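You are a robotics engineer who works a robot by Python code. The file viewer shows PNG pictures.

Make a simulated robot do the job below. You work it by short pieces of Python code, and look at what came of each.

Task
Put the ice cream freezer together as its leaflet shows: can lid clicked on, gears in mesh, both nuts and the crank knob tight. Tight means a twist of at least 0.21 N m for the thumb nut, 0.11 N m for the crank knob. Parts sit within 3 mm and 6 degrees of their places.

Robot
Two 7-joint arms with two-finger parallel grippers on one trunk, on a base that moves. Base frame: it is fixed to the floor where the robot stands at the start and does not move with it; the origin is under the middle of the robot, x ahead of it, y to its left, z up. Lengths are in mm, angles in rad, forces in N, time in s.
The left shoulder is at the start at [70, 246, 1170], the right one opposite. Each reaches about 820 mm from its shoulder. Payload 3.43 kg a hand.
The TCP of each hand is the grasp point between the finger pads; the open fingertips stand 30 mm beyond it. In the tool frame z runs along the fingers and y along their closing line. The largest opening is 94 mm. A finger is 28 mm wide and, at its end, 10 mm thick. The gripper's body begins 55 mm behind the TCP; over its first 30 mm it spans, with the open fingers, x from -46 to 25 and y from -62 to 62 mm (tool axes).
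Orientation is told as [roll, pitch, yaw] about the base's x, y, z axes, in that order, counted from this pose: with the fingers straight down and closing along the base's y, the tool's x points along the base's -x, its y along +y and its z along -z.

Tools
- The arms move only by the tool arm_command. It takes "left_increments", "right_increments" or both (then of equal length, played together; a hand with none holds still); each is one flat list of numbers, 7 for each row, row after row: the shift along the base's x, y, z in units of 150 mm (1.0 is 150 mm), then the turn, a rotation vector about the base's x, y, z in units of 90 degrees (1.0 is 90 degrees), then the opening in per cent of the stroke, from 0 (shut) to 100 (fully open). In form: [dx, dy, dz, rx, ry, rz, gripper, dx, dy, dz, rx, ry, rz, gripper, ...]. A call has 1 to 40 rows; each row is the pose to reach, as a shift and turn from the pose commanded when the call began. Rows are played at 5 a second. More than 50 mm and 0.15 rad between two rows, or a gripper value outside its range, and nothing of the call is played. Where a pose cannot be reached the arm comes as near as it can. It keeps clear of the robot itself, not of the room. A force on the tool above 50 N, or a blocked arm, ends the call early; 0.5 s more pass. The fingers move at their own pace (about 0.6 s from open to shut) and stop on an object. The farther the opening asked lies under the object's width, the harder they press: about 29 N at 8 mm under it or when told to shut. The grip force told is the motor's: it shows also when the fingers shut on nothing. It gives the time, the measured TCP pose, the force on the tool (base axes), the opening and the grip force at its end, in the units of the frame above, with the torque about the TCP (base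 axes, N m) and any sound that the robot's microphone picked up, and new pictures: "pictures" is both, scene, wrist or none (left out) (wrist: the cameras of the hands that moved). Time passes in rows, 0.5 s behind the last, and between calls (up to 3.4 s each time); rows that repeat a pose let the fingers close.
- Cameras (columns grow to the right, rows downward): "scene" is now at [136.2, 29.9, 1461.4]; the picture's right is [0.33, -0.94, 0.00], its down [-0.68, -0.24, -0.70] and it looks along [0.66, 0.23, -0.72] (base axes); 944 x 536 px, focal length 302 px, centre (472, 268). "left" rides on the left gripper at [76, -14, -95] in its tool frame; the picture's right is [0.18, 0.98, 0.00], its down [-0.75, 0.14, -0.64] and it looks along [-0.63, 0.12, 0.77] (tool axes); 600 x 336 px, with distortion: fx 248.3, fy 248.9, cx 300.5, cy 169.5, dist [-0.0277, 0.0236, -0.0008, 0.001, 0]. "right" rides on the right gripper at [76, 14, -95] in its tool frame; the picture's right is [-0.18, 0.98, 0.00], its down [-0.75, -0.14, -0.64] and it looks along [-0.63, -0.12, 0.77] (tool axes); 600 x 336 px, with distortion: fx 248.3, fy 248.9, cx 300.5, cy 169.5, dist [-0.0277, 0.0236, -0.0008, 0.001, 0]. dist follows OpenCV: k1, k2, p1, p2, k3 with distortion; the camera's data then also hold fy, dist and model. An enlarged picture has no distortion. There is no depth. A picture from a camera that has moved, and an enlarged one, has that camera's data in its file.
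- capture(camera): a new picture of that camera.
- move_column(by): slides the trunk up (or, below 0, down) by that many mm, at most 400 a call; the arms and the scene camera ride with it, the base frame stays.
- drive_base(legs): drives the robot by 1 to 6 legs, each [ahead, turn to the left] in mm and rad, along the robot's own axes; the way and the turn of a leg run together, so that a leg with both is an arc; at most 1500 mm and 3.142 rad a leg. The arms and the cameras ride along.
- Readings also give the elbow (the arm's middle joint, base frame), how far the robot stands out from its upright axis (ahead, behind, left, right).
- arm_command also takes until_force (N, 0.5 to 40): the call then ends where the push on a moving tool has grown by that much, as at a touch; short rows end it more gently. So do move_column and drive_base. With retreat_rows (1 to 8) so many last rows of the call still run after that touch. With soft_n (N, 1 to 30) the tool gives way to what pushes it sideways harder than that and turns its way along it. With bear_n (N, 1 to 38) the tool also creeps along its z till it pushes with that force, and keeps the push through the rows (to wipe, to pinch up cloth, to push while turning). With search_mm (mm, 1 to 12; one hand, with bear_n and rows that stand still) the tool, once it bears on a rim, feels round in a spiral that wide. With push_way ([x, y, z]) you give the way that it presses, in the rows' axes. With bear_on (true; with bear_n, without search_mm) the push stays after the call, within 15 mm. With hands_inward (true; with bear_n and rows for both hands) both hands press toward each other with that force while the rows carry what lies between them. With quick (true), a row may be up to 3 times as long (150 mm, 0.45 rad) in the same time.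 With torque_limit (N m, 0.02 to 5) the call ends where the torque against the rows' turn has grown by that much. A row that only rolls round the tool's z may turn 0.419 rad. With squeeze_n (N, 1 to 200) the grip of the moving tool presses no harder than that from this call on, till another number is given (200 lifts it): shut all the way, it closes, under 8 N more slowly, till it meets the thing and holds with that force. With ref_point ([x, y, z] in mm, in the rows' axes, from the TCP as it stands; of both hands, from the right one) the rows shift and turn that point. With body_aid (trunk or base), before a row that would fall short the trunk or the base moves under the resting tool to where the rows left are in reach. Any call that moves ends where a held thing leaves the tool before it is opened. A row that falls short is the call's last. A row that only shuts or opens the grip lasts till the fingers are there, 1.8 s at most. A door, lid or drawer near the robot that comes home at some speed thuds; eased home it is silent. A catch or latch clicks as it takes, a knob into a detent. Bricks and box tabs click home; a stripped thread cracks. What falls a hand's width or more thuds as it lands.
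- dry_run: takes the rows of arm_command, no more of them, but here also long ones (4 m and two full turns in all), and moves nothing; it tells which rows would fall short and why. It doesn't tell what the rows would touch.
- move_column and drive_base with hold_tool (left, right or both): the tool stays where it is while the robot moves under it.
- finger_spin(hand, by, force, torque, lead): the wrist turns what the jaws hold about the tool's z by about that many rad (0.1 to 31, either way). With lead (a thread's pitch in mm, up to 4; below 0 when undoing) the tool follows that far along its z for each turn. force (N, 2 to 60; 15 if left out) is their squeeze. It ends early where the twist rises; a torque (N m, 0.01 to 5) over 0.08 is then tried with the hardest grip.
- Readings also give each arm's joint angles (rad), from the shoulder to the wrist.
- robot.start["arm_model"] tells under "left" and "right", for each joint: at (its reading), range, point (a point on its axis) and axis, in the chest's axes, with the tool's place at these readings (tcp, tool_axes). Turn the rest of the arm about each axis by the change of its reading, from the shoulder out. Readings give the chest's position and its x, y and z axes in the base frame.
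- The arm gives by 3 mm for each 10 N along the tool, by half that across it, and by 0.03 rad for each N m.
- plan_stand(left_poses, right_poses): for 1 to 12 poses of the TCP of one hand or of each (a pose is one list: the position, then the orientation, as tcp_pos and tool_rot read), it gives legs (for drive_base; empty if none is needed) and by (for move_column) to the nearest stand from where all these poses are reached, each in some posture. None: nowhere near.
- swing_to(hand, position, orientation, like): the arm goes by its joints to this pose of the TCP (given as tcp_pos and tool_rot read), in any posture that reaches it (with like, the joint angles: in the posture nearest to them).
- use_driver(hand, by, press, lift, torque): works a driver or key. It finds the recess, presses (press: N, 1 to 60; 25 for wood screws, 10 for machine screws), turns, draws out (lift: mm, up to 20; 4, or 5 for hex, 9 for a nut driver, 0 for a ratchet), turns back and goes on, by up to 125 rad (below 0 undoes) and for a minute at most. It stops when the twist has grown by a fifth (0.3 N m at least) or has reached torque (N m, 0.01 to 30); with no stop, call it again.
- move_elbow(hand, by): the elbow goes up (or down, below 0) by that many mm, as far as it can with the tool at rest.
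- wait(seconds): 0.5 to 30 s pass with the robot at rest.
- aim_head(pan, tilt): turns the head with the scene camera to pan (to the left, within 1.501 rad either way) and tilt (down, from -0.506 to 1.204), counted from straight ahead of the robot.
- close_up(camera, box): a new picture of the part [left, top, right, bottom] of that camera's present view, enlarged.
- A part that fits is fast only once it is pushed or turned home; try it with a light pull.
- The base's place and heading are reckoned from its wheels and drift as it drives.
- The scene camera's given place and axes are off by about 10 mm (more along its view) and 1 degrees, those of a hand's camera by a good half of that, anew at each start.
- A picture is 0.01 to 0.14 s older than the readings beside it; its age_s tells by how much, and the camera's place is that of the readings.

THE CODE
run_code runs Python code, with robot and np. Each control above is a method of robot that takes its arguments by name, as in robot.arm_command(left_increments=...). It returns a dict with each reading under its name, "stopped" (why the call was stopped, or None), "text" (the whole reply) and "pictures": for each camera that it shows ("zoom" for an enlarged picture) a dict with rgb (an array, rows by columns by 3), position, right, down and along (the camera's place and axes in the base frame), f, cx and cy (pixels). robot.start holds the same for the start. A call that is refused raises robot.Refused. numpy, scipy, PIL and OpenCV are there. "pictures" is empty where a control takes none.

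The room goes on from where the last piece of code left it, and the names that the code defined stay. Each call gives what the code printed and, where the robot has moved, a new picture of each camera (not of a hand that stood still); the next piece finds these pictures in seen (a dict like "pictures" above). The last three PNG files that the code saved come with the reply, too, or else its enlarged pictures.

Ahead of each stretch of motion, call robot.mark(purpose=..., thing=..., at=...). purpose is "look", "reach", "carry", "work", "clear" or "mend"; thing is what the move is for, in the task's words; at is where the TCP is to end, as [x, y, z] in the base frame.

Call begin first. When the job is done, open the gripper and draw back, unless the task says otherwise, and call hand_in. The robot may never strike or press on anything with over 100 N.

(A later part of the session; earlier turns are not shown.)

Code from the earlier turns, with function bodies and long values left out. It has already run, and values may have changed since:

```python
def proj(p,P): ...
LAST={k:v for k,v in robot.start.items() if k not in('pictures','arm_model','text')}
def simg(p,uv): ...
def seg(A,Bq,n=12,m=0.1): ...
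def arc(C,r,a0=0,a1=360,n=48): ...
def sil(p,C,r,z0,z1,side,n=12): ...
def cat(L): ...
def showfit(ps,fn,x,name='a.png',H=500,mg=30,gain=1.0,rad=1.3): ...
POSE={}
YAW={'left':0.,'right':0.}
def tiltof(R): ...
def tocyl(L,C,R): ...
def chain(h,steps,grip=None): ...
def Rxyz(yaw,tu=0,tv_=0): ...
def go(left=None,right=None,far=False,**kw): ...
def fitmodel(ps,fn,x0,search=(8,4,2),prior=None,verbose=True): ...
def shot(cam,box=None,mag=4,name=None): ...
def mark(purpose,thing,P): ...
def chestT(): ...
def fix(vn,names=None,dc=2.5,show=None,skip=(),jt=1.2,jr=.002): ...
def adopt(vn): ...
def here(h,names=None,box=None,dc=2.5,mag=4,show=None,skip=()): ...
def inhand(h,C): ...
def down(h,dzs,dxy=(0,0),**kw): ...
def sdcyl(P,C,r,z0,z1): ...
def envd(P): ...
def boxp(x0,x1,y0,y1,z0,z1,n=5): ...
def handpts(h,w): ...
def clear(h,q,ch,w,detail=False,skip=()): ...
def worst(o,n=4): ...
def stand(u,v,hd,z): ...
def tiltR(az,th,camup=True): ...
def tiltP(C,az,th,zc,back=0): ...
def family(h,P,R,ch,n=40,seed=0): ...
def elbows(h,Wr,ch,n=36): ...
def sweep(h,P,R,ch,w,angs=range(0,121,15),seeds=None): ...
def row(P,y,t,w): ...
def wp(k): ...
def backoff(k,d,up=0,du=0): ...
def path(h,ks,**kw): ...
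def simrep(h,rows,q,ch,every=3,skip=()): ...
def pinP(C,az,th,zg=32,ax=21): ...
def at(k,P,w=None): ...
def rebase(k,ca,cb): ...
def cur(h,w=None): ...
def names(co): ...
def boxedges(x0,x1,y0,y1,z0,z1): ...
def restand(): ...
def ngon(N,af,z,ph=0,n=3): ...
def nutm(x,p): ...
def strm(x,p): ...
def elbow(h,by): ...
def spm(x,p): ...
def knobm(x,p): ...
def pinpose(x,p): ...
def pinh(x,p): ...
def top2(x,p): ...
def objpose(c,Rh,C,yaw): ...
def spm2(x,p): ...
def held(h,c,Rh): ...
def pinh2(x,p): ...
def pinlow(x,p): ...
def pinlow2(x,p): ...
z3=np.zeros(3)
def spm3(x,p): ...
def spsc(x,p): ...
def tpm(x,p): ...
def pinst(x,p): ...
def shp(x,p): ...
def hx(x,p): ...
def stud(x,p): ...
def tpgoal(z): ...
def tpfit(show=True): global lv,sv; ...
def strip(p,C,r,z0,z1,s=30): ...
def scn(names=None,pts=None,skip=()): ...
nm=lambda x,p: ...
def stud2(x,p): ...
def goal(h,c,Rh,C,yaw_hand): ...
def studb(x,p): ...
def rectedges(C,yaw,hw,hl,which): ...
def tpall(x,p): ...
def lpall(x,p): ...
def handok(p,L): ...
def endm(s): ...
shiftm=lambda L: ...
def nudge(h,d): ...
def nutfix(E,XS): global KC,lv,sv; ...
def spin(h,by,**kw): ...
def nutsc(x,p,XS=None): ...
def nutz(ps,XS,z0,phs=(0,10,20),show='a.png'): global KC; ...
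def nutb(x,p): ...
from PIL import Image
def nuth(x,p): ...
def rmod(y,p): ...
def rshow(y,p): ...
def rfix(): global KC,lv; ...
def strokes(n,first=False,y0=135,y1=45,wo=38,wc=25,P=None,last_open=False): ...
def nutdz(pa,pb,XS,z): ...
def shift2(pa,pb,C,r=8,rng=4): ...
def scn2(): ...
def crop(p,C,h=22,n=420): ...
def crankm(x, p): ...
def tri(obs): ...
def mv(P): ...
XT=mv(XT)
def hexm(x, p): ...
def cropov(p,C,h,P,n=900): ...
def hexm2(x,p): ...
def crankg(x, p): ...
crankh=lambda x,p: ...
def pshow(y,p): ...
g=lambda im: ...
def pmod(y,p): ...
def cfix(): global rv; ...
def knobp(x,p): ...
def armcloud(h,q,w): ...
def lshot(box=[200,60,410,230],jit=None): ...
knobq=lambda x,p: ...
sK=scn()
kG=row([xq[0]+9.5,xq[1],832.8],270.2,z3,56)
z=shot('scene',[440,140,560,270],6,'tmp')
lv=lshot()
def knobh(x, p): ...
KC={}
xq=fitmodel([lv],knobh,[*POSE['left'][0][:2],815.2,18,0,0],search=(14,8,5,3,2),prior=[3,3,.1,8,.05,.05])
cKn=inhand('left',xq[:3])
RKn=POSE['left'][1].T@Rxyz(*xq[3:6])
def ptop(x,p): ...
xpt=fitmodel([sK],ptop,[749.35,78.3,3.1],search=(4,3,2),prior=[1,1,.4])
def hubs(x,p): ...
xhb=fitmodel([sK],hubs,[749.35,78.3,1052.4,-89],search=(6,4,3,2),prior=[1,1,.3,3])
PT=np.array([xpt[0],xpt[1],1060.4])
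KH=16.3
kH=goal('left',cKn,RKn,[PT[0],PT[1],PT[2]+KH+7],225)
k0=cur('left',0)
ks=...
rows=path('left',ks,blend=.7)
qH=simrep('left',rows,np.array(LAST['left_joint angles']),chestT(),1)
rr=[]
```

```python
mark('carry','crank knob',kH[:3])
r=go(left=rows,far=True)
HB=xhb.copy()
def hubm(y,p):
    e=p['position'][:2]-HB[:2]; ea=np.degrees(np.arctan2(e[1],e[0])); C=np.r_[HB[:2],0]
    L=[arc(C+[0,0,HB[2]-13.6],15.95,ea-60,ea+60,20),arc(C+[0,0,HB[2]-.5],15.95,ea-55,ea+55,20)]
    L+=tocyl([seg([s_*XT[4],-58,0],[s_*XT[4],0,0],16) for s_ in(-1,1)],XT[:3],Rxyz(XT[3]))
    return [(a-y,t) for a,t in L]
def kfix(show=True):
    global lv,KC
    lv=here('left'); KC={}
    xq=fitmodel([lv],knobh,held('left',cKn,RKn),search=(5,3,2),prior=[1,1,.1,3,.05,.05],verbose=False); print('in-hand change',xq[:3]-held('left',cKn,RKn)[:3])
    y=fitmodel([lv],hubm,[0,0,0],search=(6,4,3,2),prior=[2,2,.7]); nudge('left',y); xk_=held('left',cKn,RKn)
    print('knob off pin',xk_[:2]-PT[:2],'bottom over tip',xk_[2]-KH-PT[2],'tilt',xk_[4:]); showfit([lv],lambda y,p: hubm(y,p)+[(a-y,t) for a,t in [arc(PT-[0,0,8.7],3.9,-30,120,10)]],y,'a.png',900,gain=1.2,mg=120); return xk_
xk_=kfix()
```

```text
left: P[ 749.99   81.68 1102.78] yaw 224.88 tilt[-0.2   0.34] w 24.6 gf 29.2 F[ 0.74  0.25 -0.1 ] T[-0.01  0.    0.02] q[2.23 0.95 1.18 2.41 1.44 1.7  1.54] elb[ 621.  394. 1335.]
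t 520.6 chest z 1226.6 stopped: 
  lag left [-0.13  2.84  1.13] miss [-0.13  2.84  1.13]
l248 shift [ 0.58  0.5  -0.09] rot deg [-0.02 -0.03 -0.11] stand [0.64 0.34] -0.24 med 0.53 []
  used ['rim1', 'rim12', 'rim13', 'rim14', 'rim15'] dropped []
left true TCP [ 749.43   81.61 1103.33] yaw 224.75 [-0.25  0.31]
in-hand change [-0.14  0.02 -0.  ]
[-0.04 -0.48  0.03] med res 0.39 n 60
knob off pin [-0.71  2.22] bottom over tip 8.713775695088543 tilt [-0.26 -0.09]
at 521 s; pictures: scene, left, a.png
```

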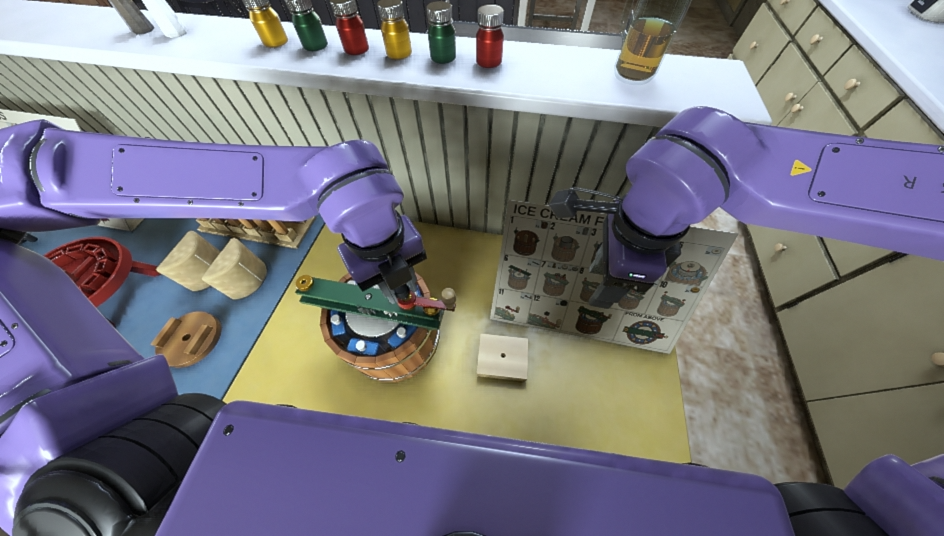

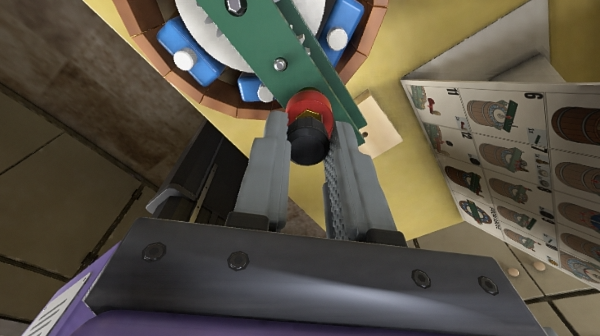

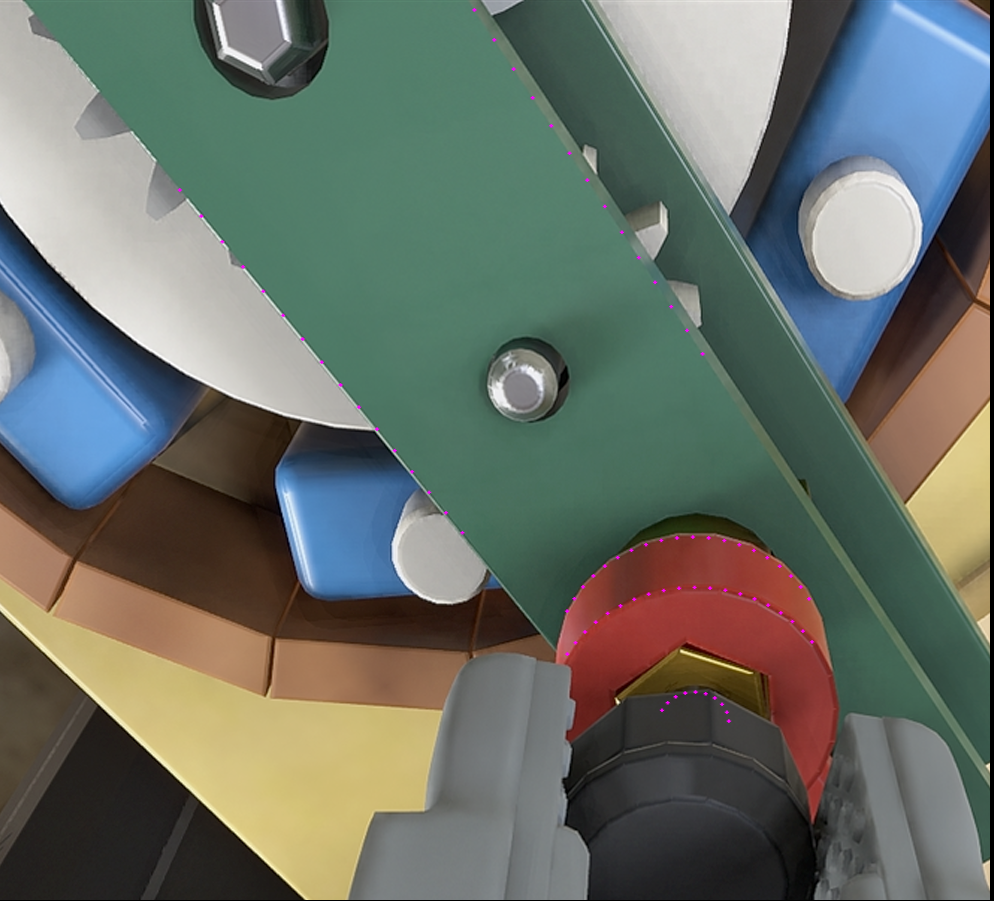

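```python
mark('carry','crank knob',[749.9,78.9,1092])
r=down('left',[3,6],dxy=(.7,-2.2))
xk_=kfix()
sv=scn2(); Image.fromarray(crop(sv,np.array([749.3,78.3,1062.]),30,700)).save('b.png')
```

```text
left: P[ 750.24   77.87 1096.72] yaw 225.02 tilt[-0.1   0.24] w 24.6 gf 29.3 F[-0.45  0.5  -0.1 ] T[-0.01 -0.02 -0.01] q[2.22 0.94 1.18 2.41 1.42 1.68 1.55] elb[ 628.  390. 1336.]
t 521.5 chest z 1226.6 stopped: 
  lag left [0.02 1.78 0.5 ] miss [ 0.15 -1.06 -0.64]
l249 shift [0.89 1.67 0.54] rot deg [-0.01 -0.01 -0.08] stand [0.64 0.34] -0.24 med 0.51 []
  used ['rim1', 'rim12', 'rim13', 'rim14', 'rim15'] dropped []
left true TCP [ 750.56   79.38 1097.22] yaw 224.93 [-0.11  0.2 ]
in-hand change [-0.16 -0.02  0.  ]
[ 0.09 -0.39 -0.03] med res 0.28 n 59
knob off pin [0.59 0.12] bottom over tip 2.537211765138636 tilt [-0.11 -0.2 ]
at 521 s; pictures: scene, left, a.png, b.png
```

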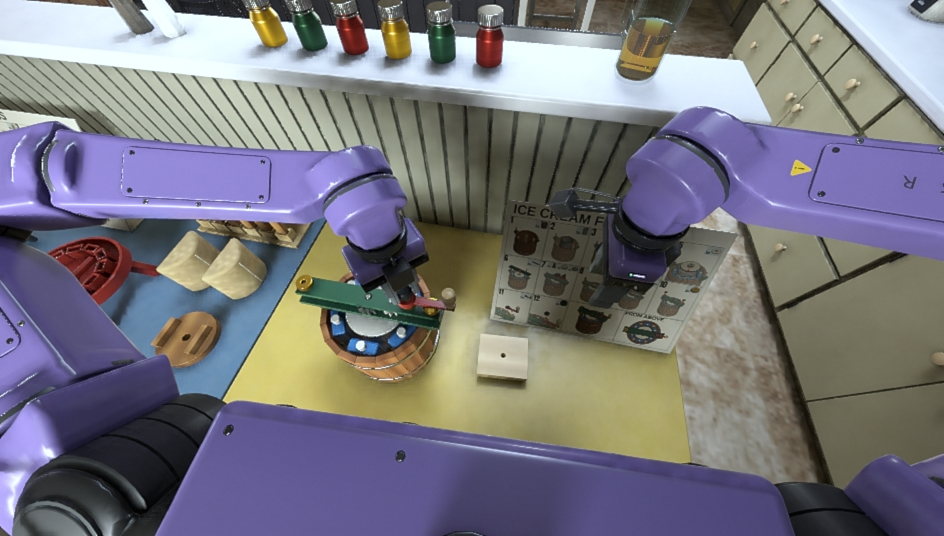

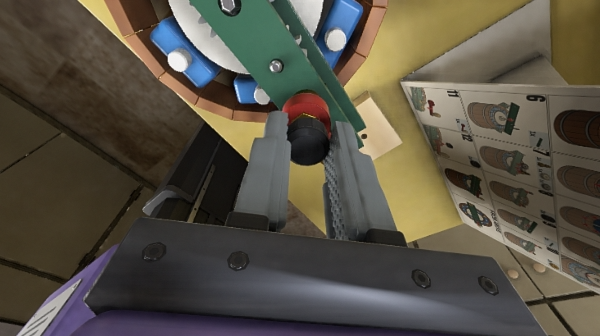

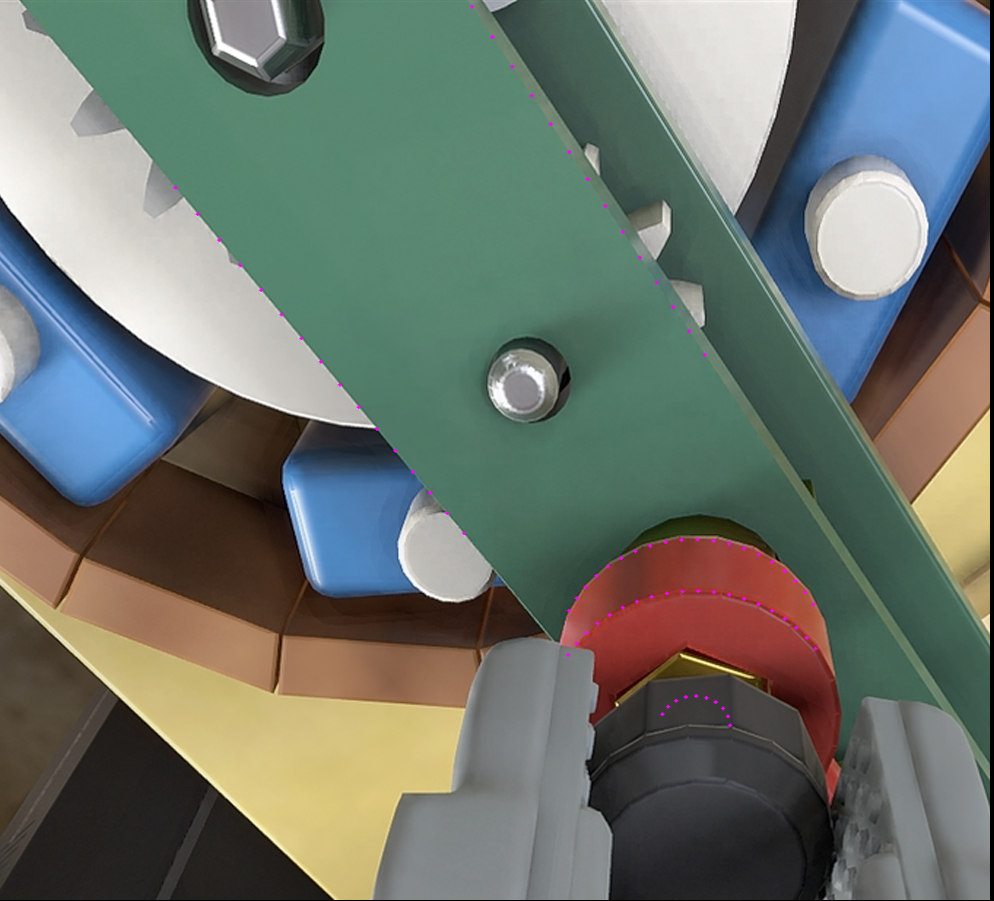

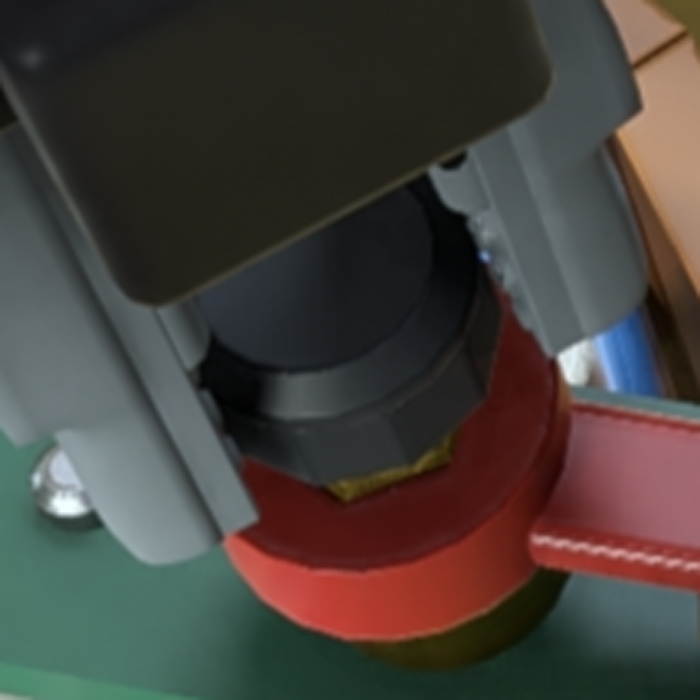

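```python
sv=fix(sv['name'],jt=.4,jr=.0008)
def knobs(x,p):
    key=(id(p),'ks')
    if key not in KC:
        e=p['position'][:2]-np.array(x[:2]); ea=np.degrees(np.arctan2(e[1],e[0]))-x[3]; KC[key]=(ea,sorted([k for k in range(-10,10) if abs(18+36*k-((ea+180)%360-180))<50]))
    ea,ks=KC[key]; L=[arc([0,0,0],9.8,ea-75,ea+95,26)]
    E=ngon(10,25.18,-15.0,0,n=6); L+=[E[k%10] for k in ks]
    return tocyl(L,np.array(x[:3]),Rxyz(*x[3:6]))
def hubsc(y,p): 
    e=p['position'][:2]-HB[:2]; ea=np.degrees(np.arctan2(e[1],e[0])); C=np.r_[HB[:2],0]+y
    return [arc(C+[0,0,HB[2]-13.6],15.95,ea-45,ea+25,20),arc(C+[0,0,HB[2]-.5],15.95,ea-45,ea+25,20)]
yb=fitmodel([sv],hubsc,[0,0,0],search=(4,3,2),prior=[1,1,.05])
KC={}; xs_=fitmodel([sv],knobs,xk_,search=(5,3,2),prior=[2,2,.05,3,.05,.05]); print('scene: off pin',xs_[:2]-yb[:2]-PT[:2])
Image.fromarray(cropov(sv,np.array([749.3,78.3,1062.]),30,np.vstack([cat(knobs(xs_,sv))[0],cat(hubsc(yb,sv))[0]]),800)).save('a.png')
```

```text
s250 shift [ 0.11 -0.02  0.03] rot deg [-0.   -0.01 -0.03] stand [0.64 0.34] -0.24 med 0.61 []
  used ['rim1', 'rim2', 'rim7', 'rim10', 'rim11', 'rim12', 'rim13', 'rim14', 'rim15', 'rim16'] dropped []
[-0.01 -0.11  0.  ] med res 0.90 n 40
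[ 748.91   77.59 1079.24  -29.65   -0.11   -0.2 ] med res 0.46 n 38
scene: off pin [-0.4  -0.63]
at 521 s; pictures: a.png
```

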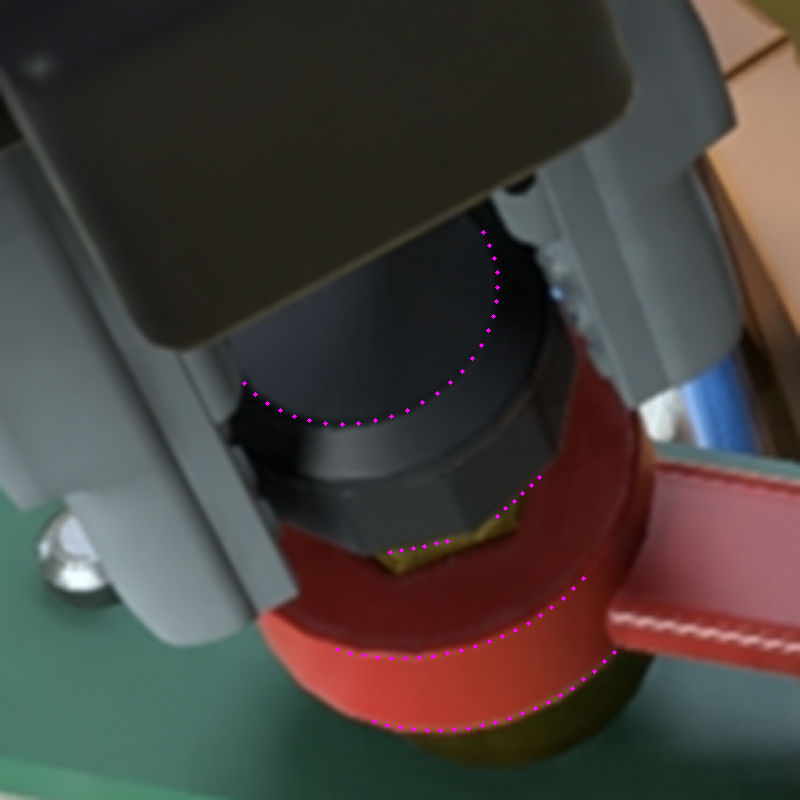

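```python
z0=POSE['left'][0][2]
r=down('left',[1,2,3,4,5,6,7,8,9,10],dxy=(-.05,.2),until_force=3)
print('went down',z0-POSE['left'][0][2])
def kfix2():
    global sv,KC
    xk_=kfix(); sv=scn(); yb=fitmodel([sv],hubsc,[0,0,0],search=(4,3,2),prior=[1,1,.05],verbose=False)
    KC={}; xs_=fitmodel([sv],knobs,xk_-[.9,.7,0,0,0,0],search=(6,4,3,2),prior=[2,2,.05,3,.05,.05],verbose=False); a=xk_[:2]-PT[:2]; b=xs_[:2]-yb[:2]-PT[:2]
    dz=-(a-b)@np.array([.72,.69])/(.66+.58); print('scene: off pin',b,'mean',a*.47+b*.53,'dz',dz,'top z',xk_[2]+dz,'bottom over tip',xk_[2]+dz-KH-PT[2])
    Image.fromarray(cropov(sv,np.array([749.3,78.3,1062.]),30,np.vstack([cat(knobs(xs_,sv))[0],cat(hubsc(yb,sv))[0]]),700)).save('b.png'); return xk_
xk_=kfix2()
```

```text
left: P[ 750.91   80.04 1092.31] yaw 224.99 tilt[-0.07  0.22] w 24.6 gf 28.7 F[-0.1  -0.82 -0.4 ] T[0.02 0.03 0.02] q[2.21 0.94 1.17 2.42 1.41 1.67 1.56] elb[ 625.  389. 1330.]
t 523.7 chest z 1226.6 stopped: stopped in row 8 (left hand): the force on the tool changed by as much as was asked; the commanded pose now li
went down 4.874802803470175
l251 shift [ 0.35  0.81 -0.96] rot deg [-0.01 -0.03 -0.07] stand [0.64 0.34] -0.24 med 0.3 []
  used ['rim1', 'rim12', 'rim13', 'rim14', 'rim15'] dropped []
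left true TCP [ 750.27   79.69 1091.44] yaw 224.90 [-0.07  0.16]
in-hand change [-0.12  0.08  0.  ]
[ 0.07 -0.51 -0.06] med res 0.21 n 64
knob off pin [0.28 0.33] bottom over tip -3.2663747432393393 tilt [-0.08 -0.24]
s252 shift [0.12 0.01 0.01] rot deg [ 0.   -0.01 -0.03] stand [0.64 0.34] -0.24 med 0.56 []
  used ['rim1', 'rim2', 'rim7', 'rim10', 'rim11', 'rim12', 'rim13', 'rim14', 'rim15', 'rim16'] dropped []
scene: off pin [-0.65 -0.35] mean [-0.21 -0.03] dz -0.9176882576184235 top z 1072.5159369991422 bottom over tip -4.184063000857805
at 524 s; pictures: scene, left, a.png, b.png
```

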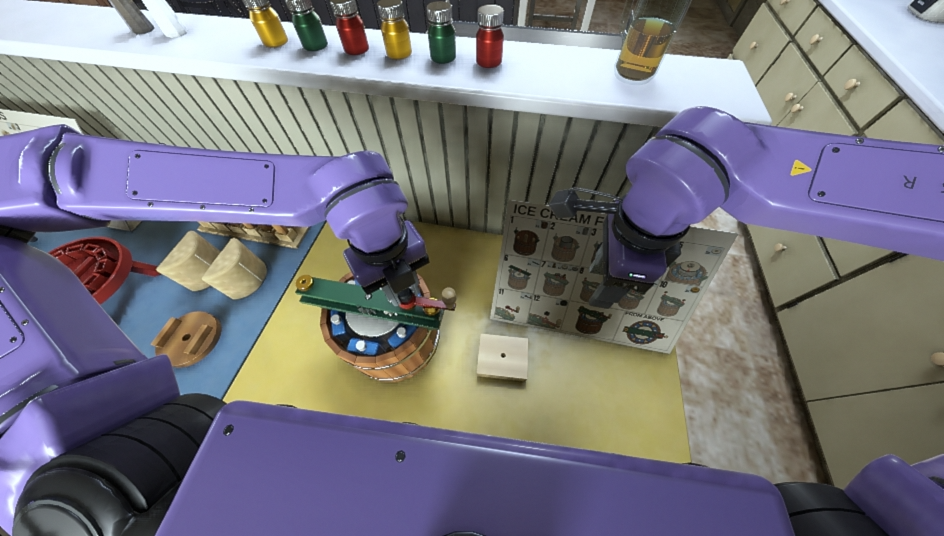

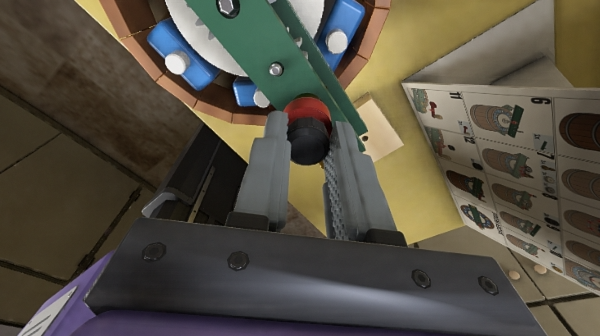

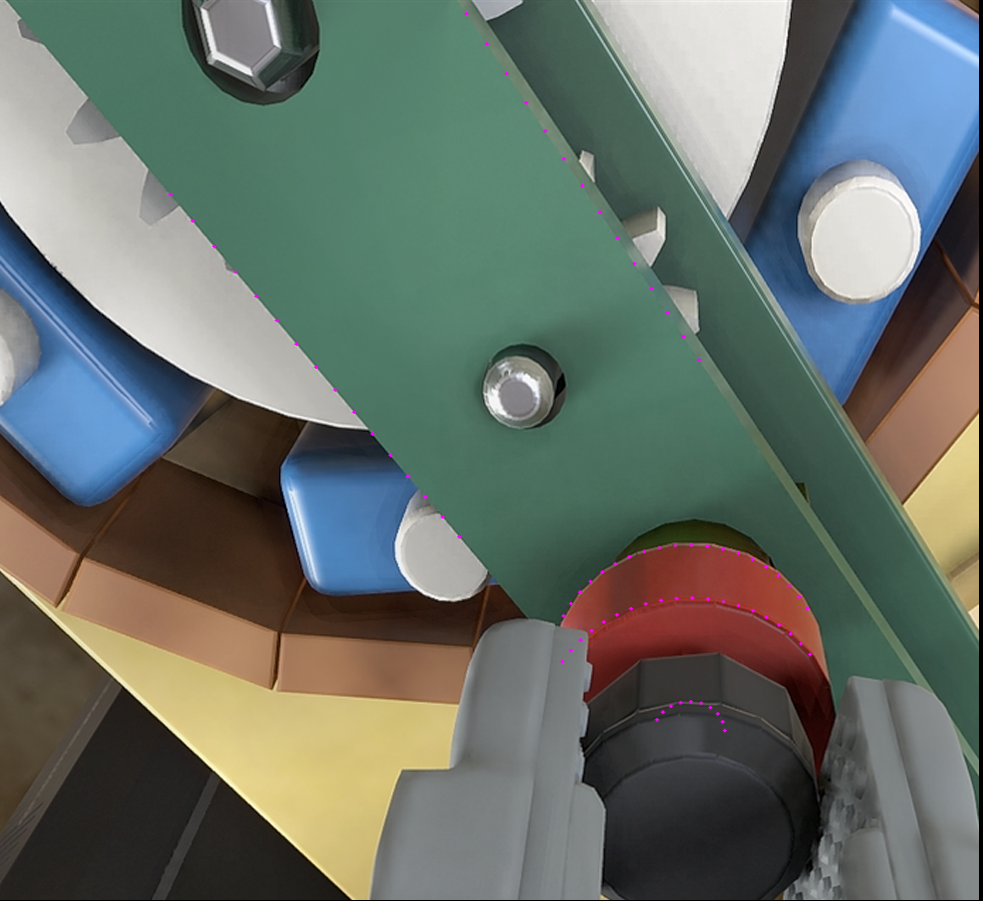

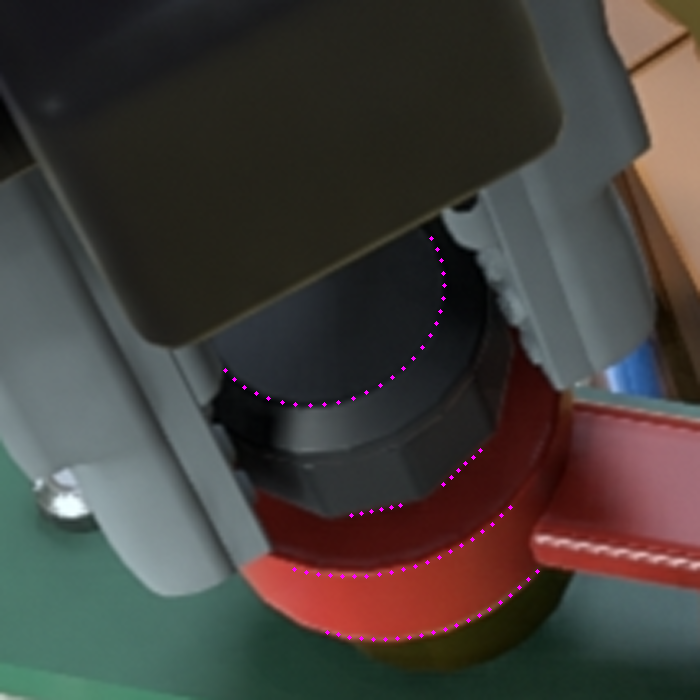

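```python
P0=POSE['left'][0].copy(); y0=YAW['left']; ecc=lambda yw: -.9*np.array([np.cos(np.radians(yw)),np.sin(np.radians(yw)),0]); AX=P0-ecc(y0); tl=tiltof(POSE['left'][1])
R1=[row(P0-[0,0,.6],y0,tl,0)]
for i in range(1,19):
    yw=y0-144*i/18; R1.append(row(AX+ecc(yw)-[0,0,.6+.5*i/18],yw,tl*(1-i/18),0))
mark('work','crank knob',AX-[0,0,4])
r=go(left=np.array(R1),torque_limit=.12)
def strokes2(n,y0=225,y1=45,wo=35,wc=22.3,dP=z3):
    k=cur('left'); out=[]
    def add(**kw):
        nonlocal k
        k=k.copy(); k[:3]+=kw.get('d',z3); k[3]=kw.get('y',k[3]); k[7]=kw.get('w',k[7]); out.append(k)
    for i in range(n):
        add(w=wo); ya=k[3]; m=int(np.ceil(abs(y0-ya)/23.5))
        for j in range(m): add(y=ya+(y0-ya)*(j+1)/m)
        add(d=np.array(dP if i==0 else z3)-[0,0,1.25*(y0-y1)/360]); add(w=wc); m=int(np.ceil((y0-y1)/23.5))
        for j in range(m): add(y=y0+(y1-y0)*(j+1)/m)
        add()
    return np.array(out)
if not r['stopped']:
    r=go(left=strokes2(1,dP=-ecc(y0-144)+[0,0,.8]),torque_limit=.1)
sv=scn(); yb=fitmodel([sv],hubsc,[0,0,0],search=(4,3,2),prior=[1,1,.05])
Image.fromarray(crop(sv,np.array([749.3,78.3,1062.]),30,700)).save('b.png')
```

```text
left: P[ 748.06   76.66 1090.01] yaw 80.97 tilt[-0.13 -0.18] w 24.6 gf 29.0 F[-1.11 -2.57  2.5 ] T[-0.01  0.01  0.03] q[ 2.3   0.91  1.09  2.43  1.47  1.59 -0.93] elb[ 623.  384. 1351.]
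t 528.0 chest z 1227.1 stopped: 
  lag left [-1.49 -1.   -0.27] miss [-1.49 -1.   -0.27]
left: P[ 749.25   78.31 1089.27] yaw 44.91 tilt[ 0.21 -0.06] w 25.3 gf 8.4 F[-0.86 -0.84  0.4 ] T[-0.05  0.01 -0.01] q[ 2.32  0.9   1.06  2.42  1.48  1.58 -1.55] elb[ 624.  384. 1353.]
t 533.5 chest z 1227.8 stopped: 
  lag left [-0.45 -0.24 -1.18] miss [ 1.04  0.76 -0.92]
s253 shift [ 0.11 -0.    0.02] rot deg [-0.   -0.01 -0.03] stand [0.64 0.34] -0.24 med 0.56 []
  used ['rim7', 'rim10', 'rim11', 'rim12', 'rim13', 'rim14', 'rim15', 'rim16'] dropped []
[-0.13  0.02 -0.  ] med res 0.19 n 30
at 534 s; pictures: scene, left, b.png
```

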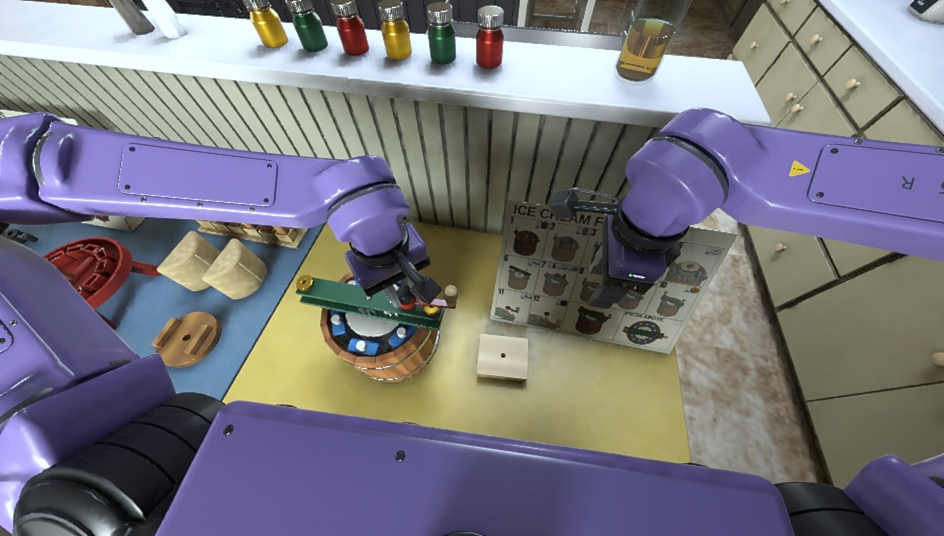

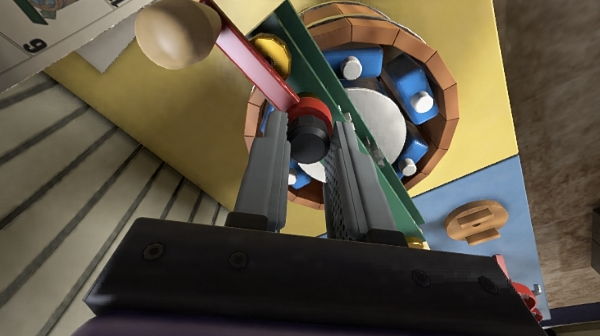

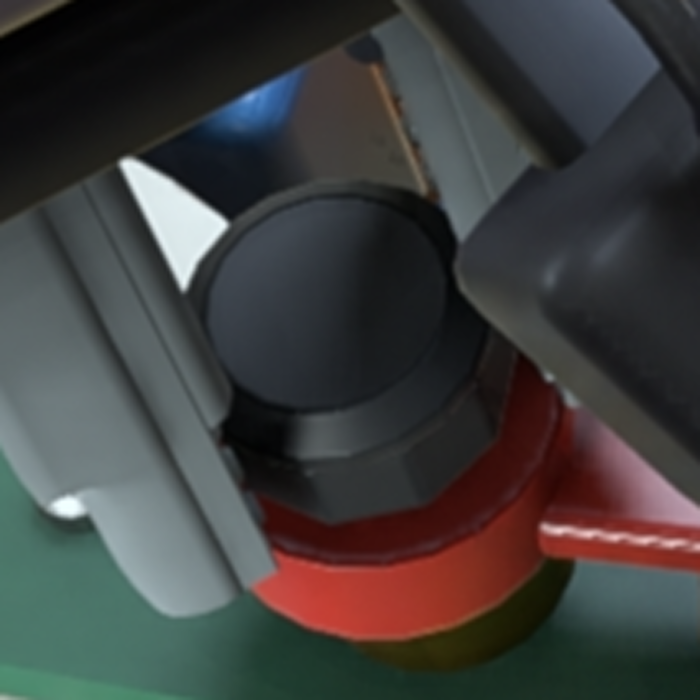

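```python
def knobz(p,z0):
    fn=lambda x,p: [arc([x[1],x[2],x[0]],9.8,0,350,36)]
    x=fitmodel([p],fn,[z0,*PT[:2]],search=(5,3,2),prior=[3,.05,.05],verbose=False); return x
x=knobz(sv,1071.5); print('knob top',x)
def handle(p,a0):
    best=[]
    for a in np.arange(a0-14,a0+14,.25):
        C=np.r_[HB[:2]+75.2*np.array([np.cos(np.radians(a)),np.sin(np.radians(a))]),1087.5]; C0_=np.r_[HB[:2]+75.2*np.array([np.cos(np.radians(-88.66)),np.sin(np.radians(-88.66))]),1087.5]
        G=np.array([[i,j,0] for i in np.arange(-13,13,1.) for j in np.arange(-13,13,1.) if np.hypot(i,j)<13]); A=simg(sK,proj(sK,C0_+G)); B=simg(p,proj(p,C+G))
        best.append((np.abs((A-A.mean(0))/A.std()-(B-B.mean(0))/B.std()).mean(),a))
    return min(best)
for n in ('s250','s252','s253'): print(n,handle(globals()[n],-86))
Image.fromarray(np.hstack([crop(p,np.array([749,45,1060.]),70,650) for p in (s252,s253)])).save('a.png')
z=shot('left',[120,0,400,200],4,'tmp'); Image.fromarray(z['rgb']).save('b.png')
```

```text
knob top [1070.47  749.32   78.34]
s250 (np.float32(0.12903254), np.float64(-88.5))
s252 (np.float32(0.1505322), np.float64(-88.25))
s253 (np.float32(0.40491807), np.float64(-84.5))
at 534 s; pictures: a.png, b.png
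```

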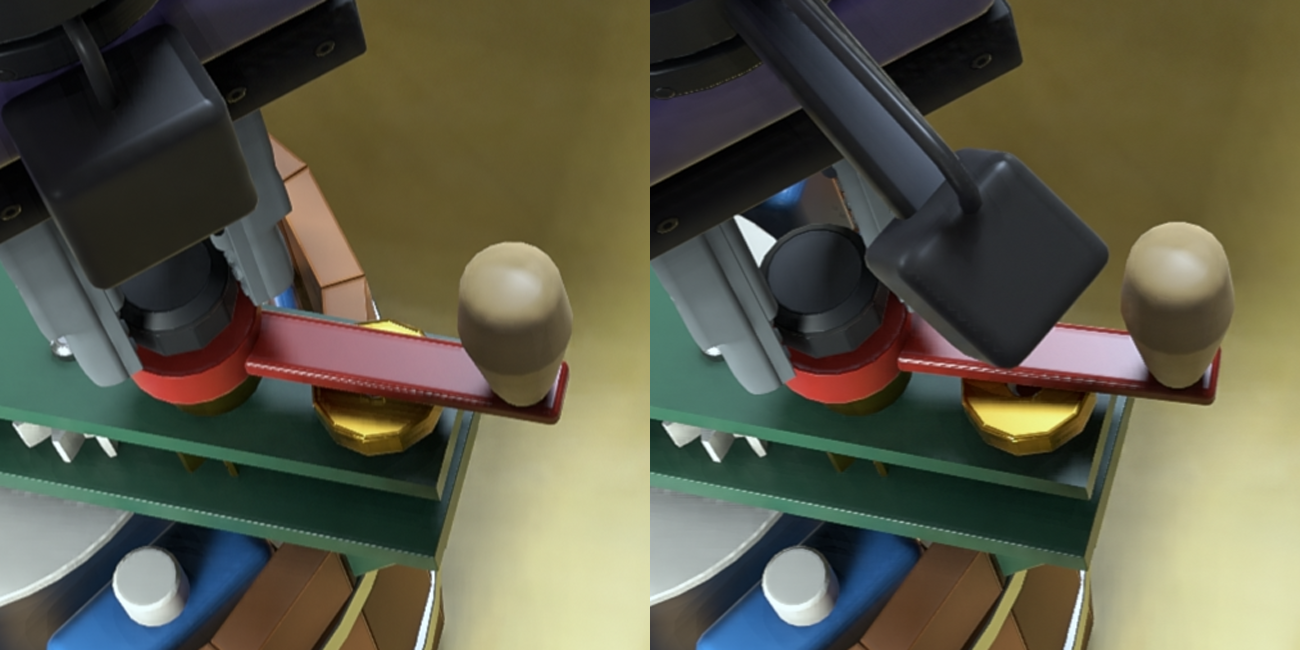

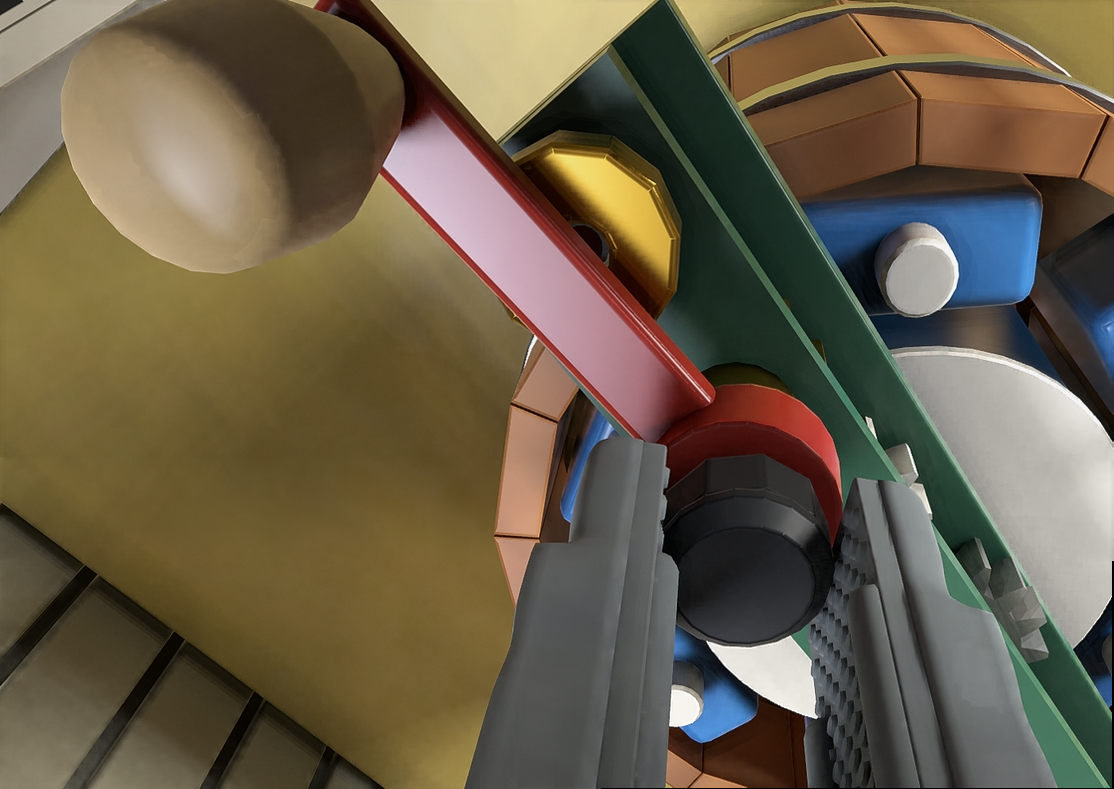

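```python
r=go(left=strokes2(2,dP=[0,0,.5]),torque_limit=.1)
print(r['stopped'])
sv=scn(); print('knob top',knobz(sv,1069.3)); print(handle(sv,-86))
Image.fromarray(crop(sv,np.array([749,45,1060.]),70,800)).save('a.png')
```

```text
left: P[ 749.52   78.34 1089.48] yaw 45.14 tilt[-0.01 -0.24] w 25.0 gf 8.5 F[-0.56  0.76  2.7 ] T[-0.    0.04 -0.04] q[ 2.33  0.9   1.06  2.43  1.49  1.57 -1.55] elb[ 621.  384. 1352.]
t 544.2 chest z 1226.6 stopped: 
  lag left [-0.18 -0.21 -0.23] miss [0.27 0.04 0.96]
None
s254 shift [0.16 0.02 0.01] rot deg [ 0.   -0.02 -0.03] stand [0.64 0.34] -0.24 med 0.5 []
  used ['rim7', 'rim10', 'rim11', 'rim12', 'rim13', 'rim14', 'rim15', 'rim16'] dropped []
knob top [1069.26  749.32   78.34]
(np.float32(0.41087353), np.float64(-84.5))
at 544 s; pictures: scene, a.png
```

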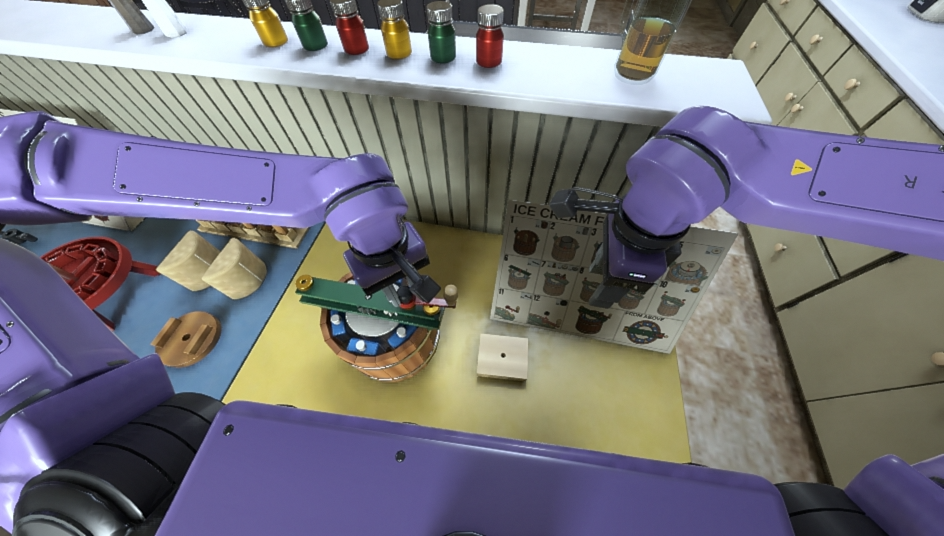

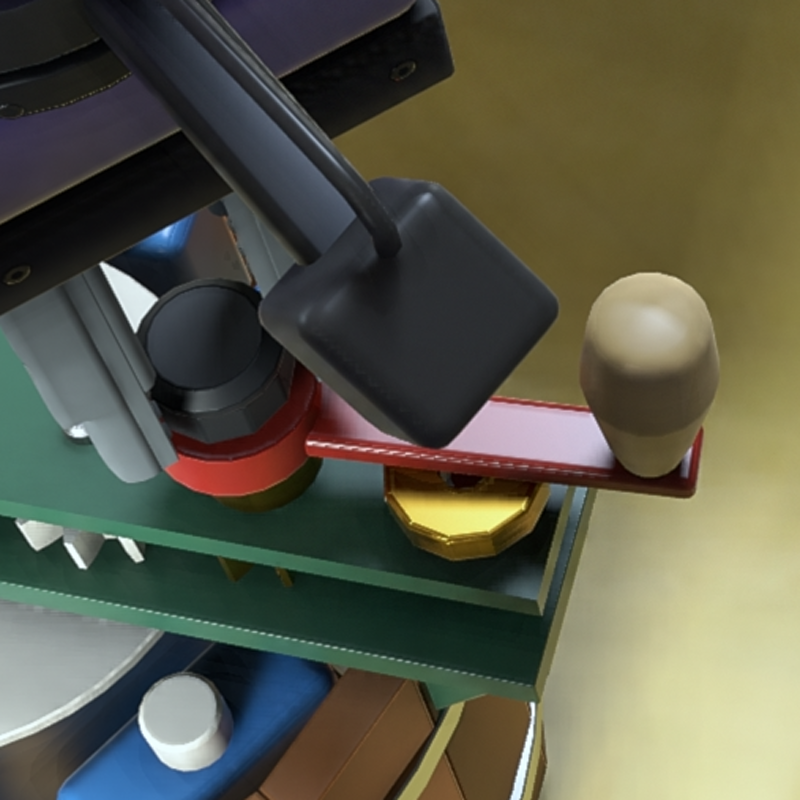

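```python
def slowstroke(dP=z3,n=26,y0=225,y1=45,wc=22.3):
    a=strokes2(1,y0,y1,dP=dP,wc=wc)[:-9]; k=a[-1]
    return np.vstack([a,[np.r_[k[:3],y0+(y1-y0)*(j+1)/n,k[4:]] for j in range(n)]])
rows=slowstroke([0,0,-.8]); print(len(rows),rows[8:13,3],rows[8:13,7])
r=go(left=rows,torque_limit=.1)
print(r['stopped'])
sv=scn(); print('knob top',knobz(sv,1068.8)); print(handle(sv,-88))
Image.fromarray(crop(sv,np.array([749,45,1060.]),70,800)).save('a.png')
```

```text
37 [225.   225.   225.   218.08 211.15] [35.  35.  22.3 22.3 22.3]
left: P[ 748.76   78.01 1086.72] yaw 44.96 tilt[ 0.02 -0.04] w 25.0 gf 8.4 F[-1.48  3.37 -0.1 ] T[0.07 0.06 0.03] q[ 2.32  0.9   1.05  2.43  1.48  1.57 -1.55] elb[ 623.  378. 1354.]
t 552.8 chest z 1226.2 stopped: 
  lag left [-0.94 -0.54 -1.56] miss [-0.76 -0.34 -1.34]
None
s255 shift [0.11 0.03 0.02] rot deg [ 0.   -0.01 -0.03] stand [0.64 0.34] -0.24 med 0.53 []
  used ['rim7', 'rim10', 'rim11', 'rim12', 'rim13', 'rim14', 'rim15', 'rim16'] dropped []
knob top [1068.64  749.32   78.34]
(np.float32(0.38053912), np.float64(-84.75))
at 553 s; pictures: scene, left, a.png
```

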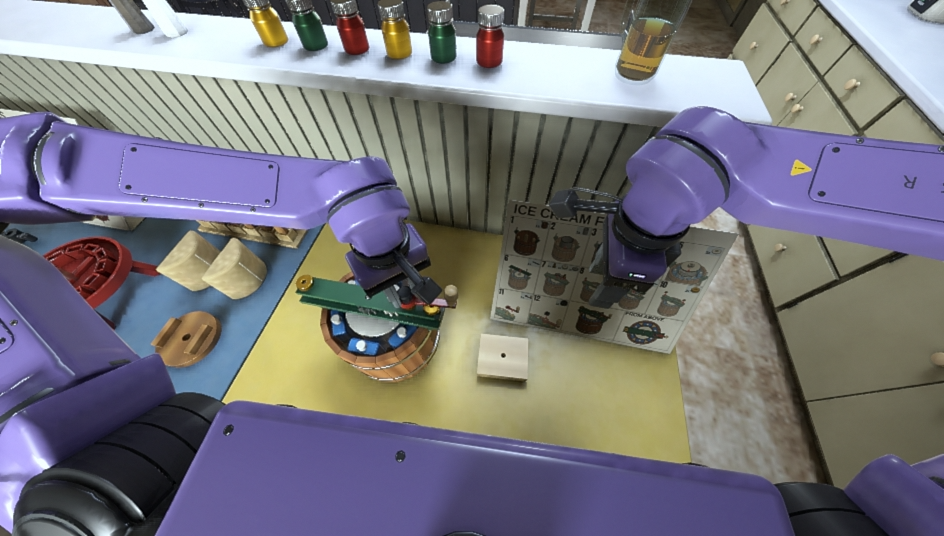

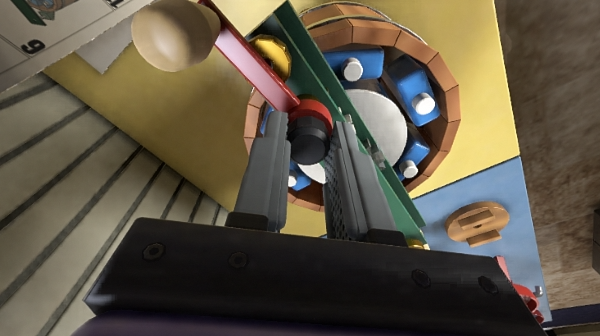

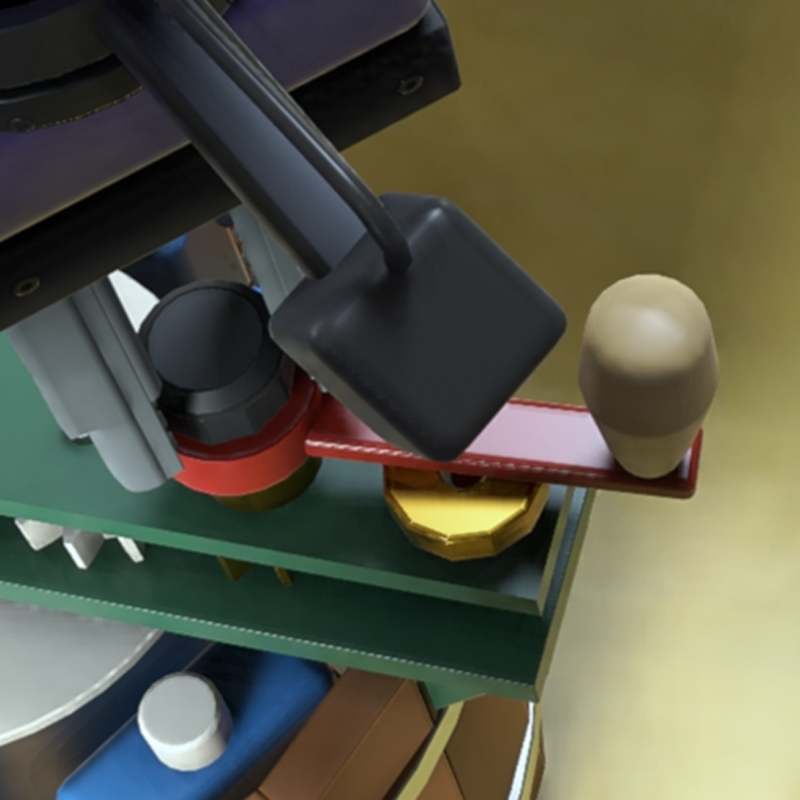

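```python
r=go(left=slowstroke([0.2,0.3,.9]),torque_limit=.1)
print(r['stopped'])
sv=scn(); print('knob top',knobz(sv,1068.4)); print(handle(sv,-88))
Image.fromarray(crop(sv,np.array([749,45,1060.]),70,800)).save('a.png')
```

```text
left: P[ 748.38   77.62 1086.79] yaw 44.82 tilt[-0.01 -0.16] w 25.0 gf 8.2 F[-2.8  -0.84 -0.4 ] T[-0.02  0.01  0.04] q[ 2.31  0.9   1.06  2.43  1.48  1.58 -1.55] elb[ 620.  381. 1349.]
t 562.1 chest z 1225.0 stopped: 
  lag left [-1.52 -1.24 -1.77] miss [-0.58 -0.69 -0.2 ]
None
s256 shift [0.14 0.07 0.02] rot deg [ 0.01 -0.01 -0.04] stand [0.64 0.34] -0.24 med 0.63 []
  used ['rim7', 'rim10', 'rim11', 'rim12', 'rim13', 'rim14', 'rim15', 'rim16'] dropped []
knob top [1068.04  749.32   78.34]
(np.float32(0.2678788), np.float64(-86.0))
at 562 s; pictures: scene, a.png
```

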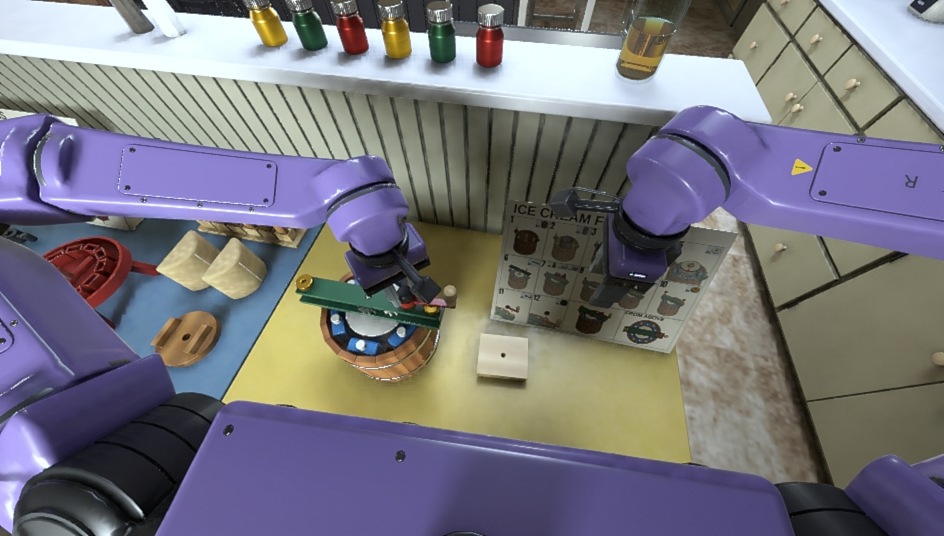

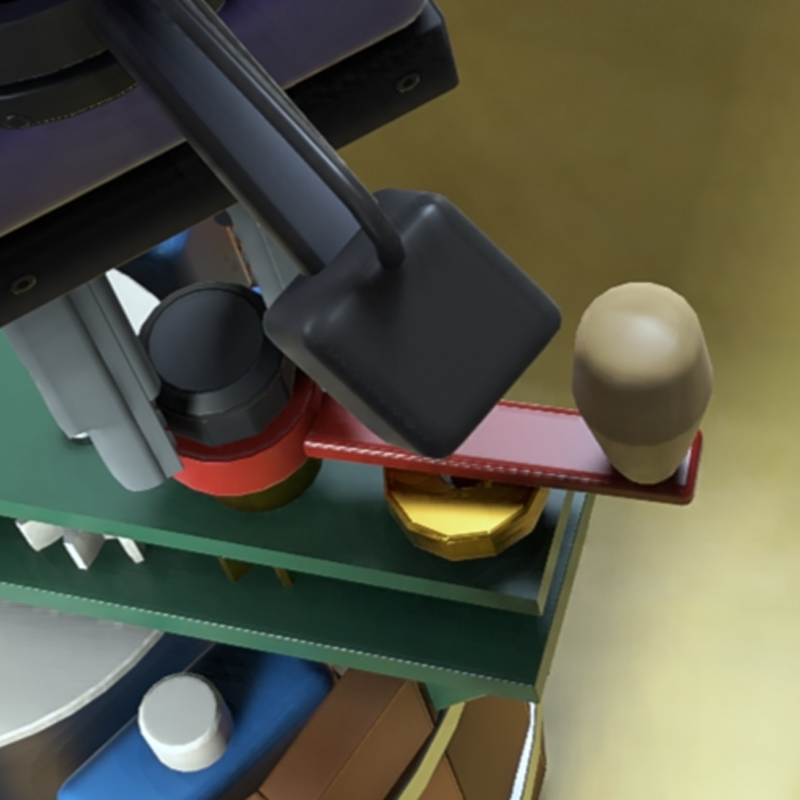

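```python
def slowstroke(dP=z3,n=20,y0=153,y1=45,wc=22.3):
    a=strokes2(1,y0,y1,dP=dP,wc=wc); i=int(np.argmax(a[:,7]<30)); a=a[:i+1]; k=a[-1]
    return np.vstack([a,[np.r_[k[:3],y0+(y1-y0)*(j+1)/n,k[4:]] for j in range(n)]])
r=go(left=slowstroke([0.6,0.4,.6]),torque_limit=.1)
print(r['stopped'])
sv=scn(); print('knob top',knobz(sv,1067.9)); print(handle(sv,-90))
Image.fromarray(crop(sv,np.array([749,45,1060.]),70,800)).save('a.png')
```

```text
left: P[ 749.97   77.42 1087.98] yaw 126.34 tilt[-0.09  0.19] w 25.3 gf 9.7 F[-0.99 -1.44  0.  ] T[-0.09 -0.01 -0.13] q[ 2.26  0.92  1.11  2.42  1.45  1.61 -0.14] elb[ 626.  387. 1342.]
t 566.4 chest z 1228.7 stopped: stopped in row 15 (left hand): the torque grew by the amount asked; the commanded pose is now the measured one
stopped in row 15 (left hand): the torque grew by the amount asked; the commanded pose is now the measured one
s257 shift [0.12 0.07 0.03] rot deg [ 0.01 -0.01 -0.05] stand [0.64 0.34] -0.24 med 0.61 []
  used ['rim1', 'rim2', 'rim7', 'rim10', 'rim11', 'rim12', 'rim13', 'rim14', 'rim15', 'rim16'] dropped []
knob top [1069.24  749.32   78.34]
(np.float32(0.26406595), np.float64(-86.0))
at 566 s; pictures: scene, left, a.png
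```

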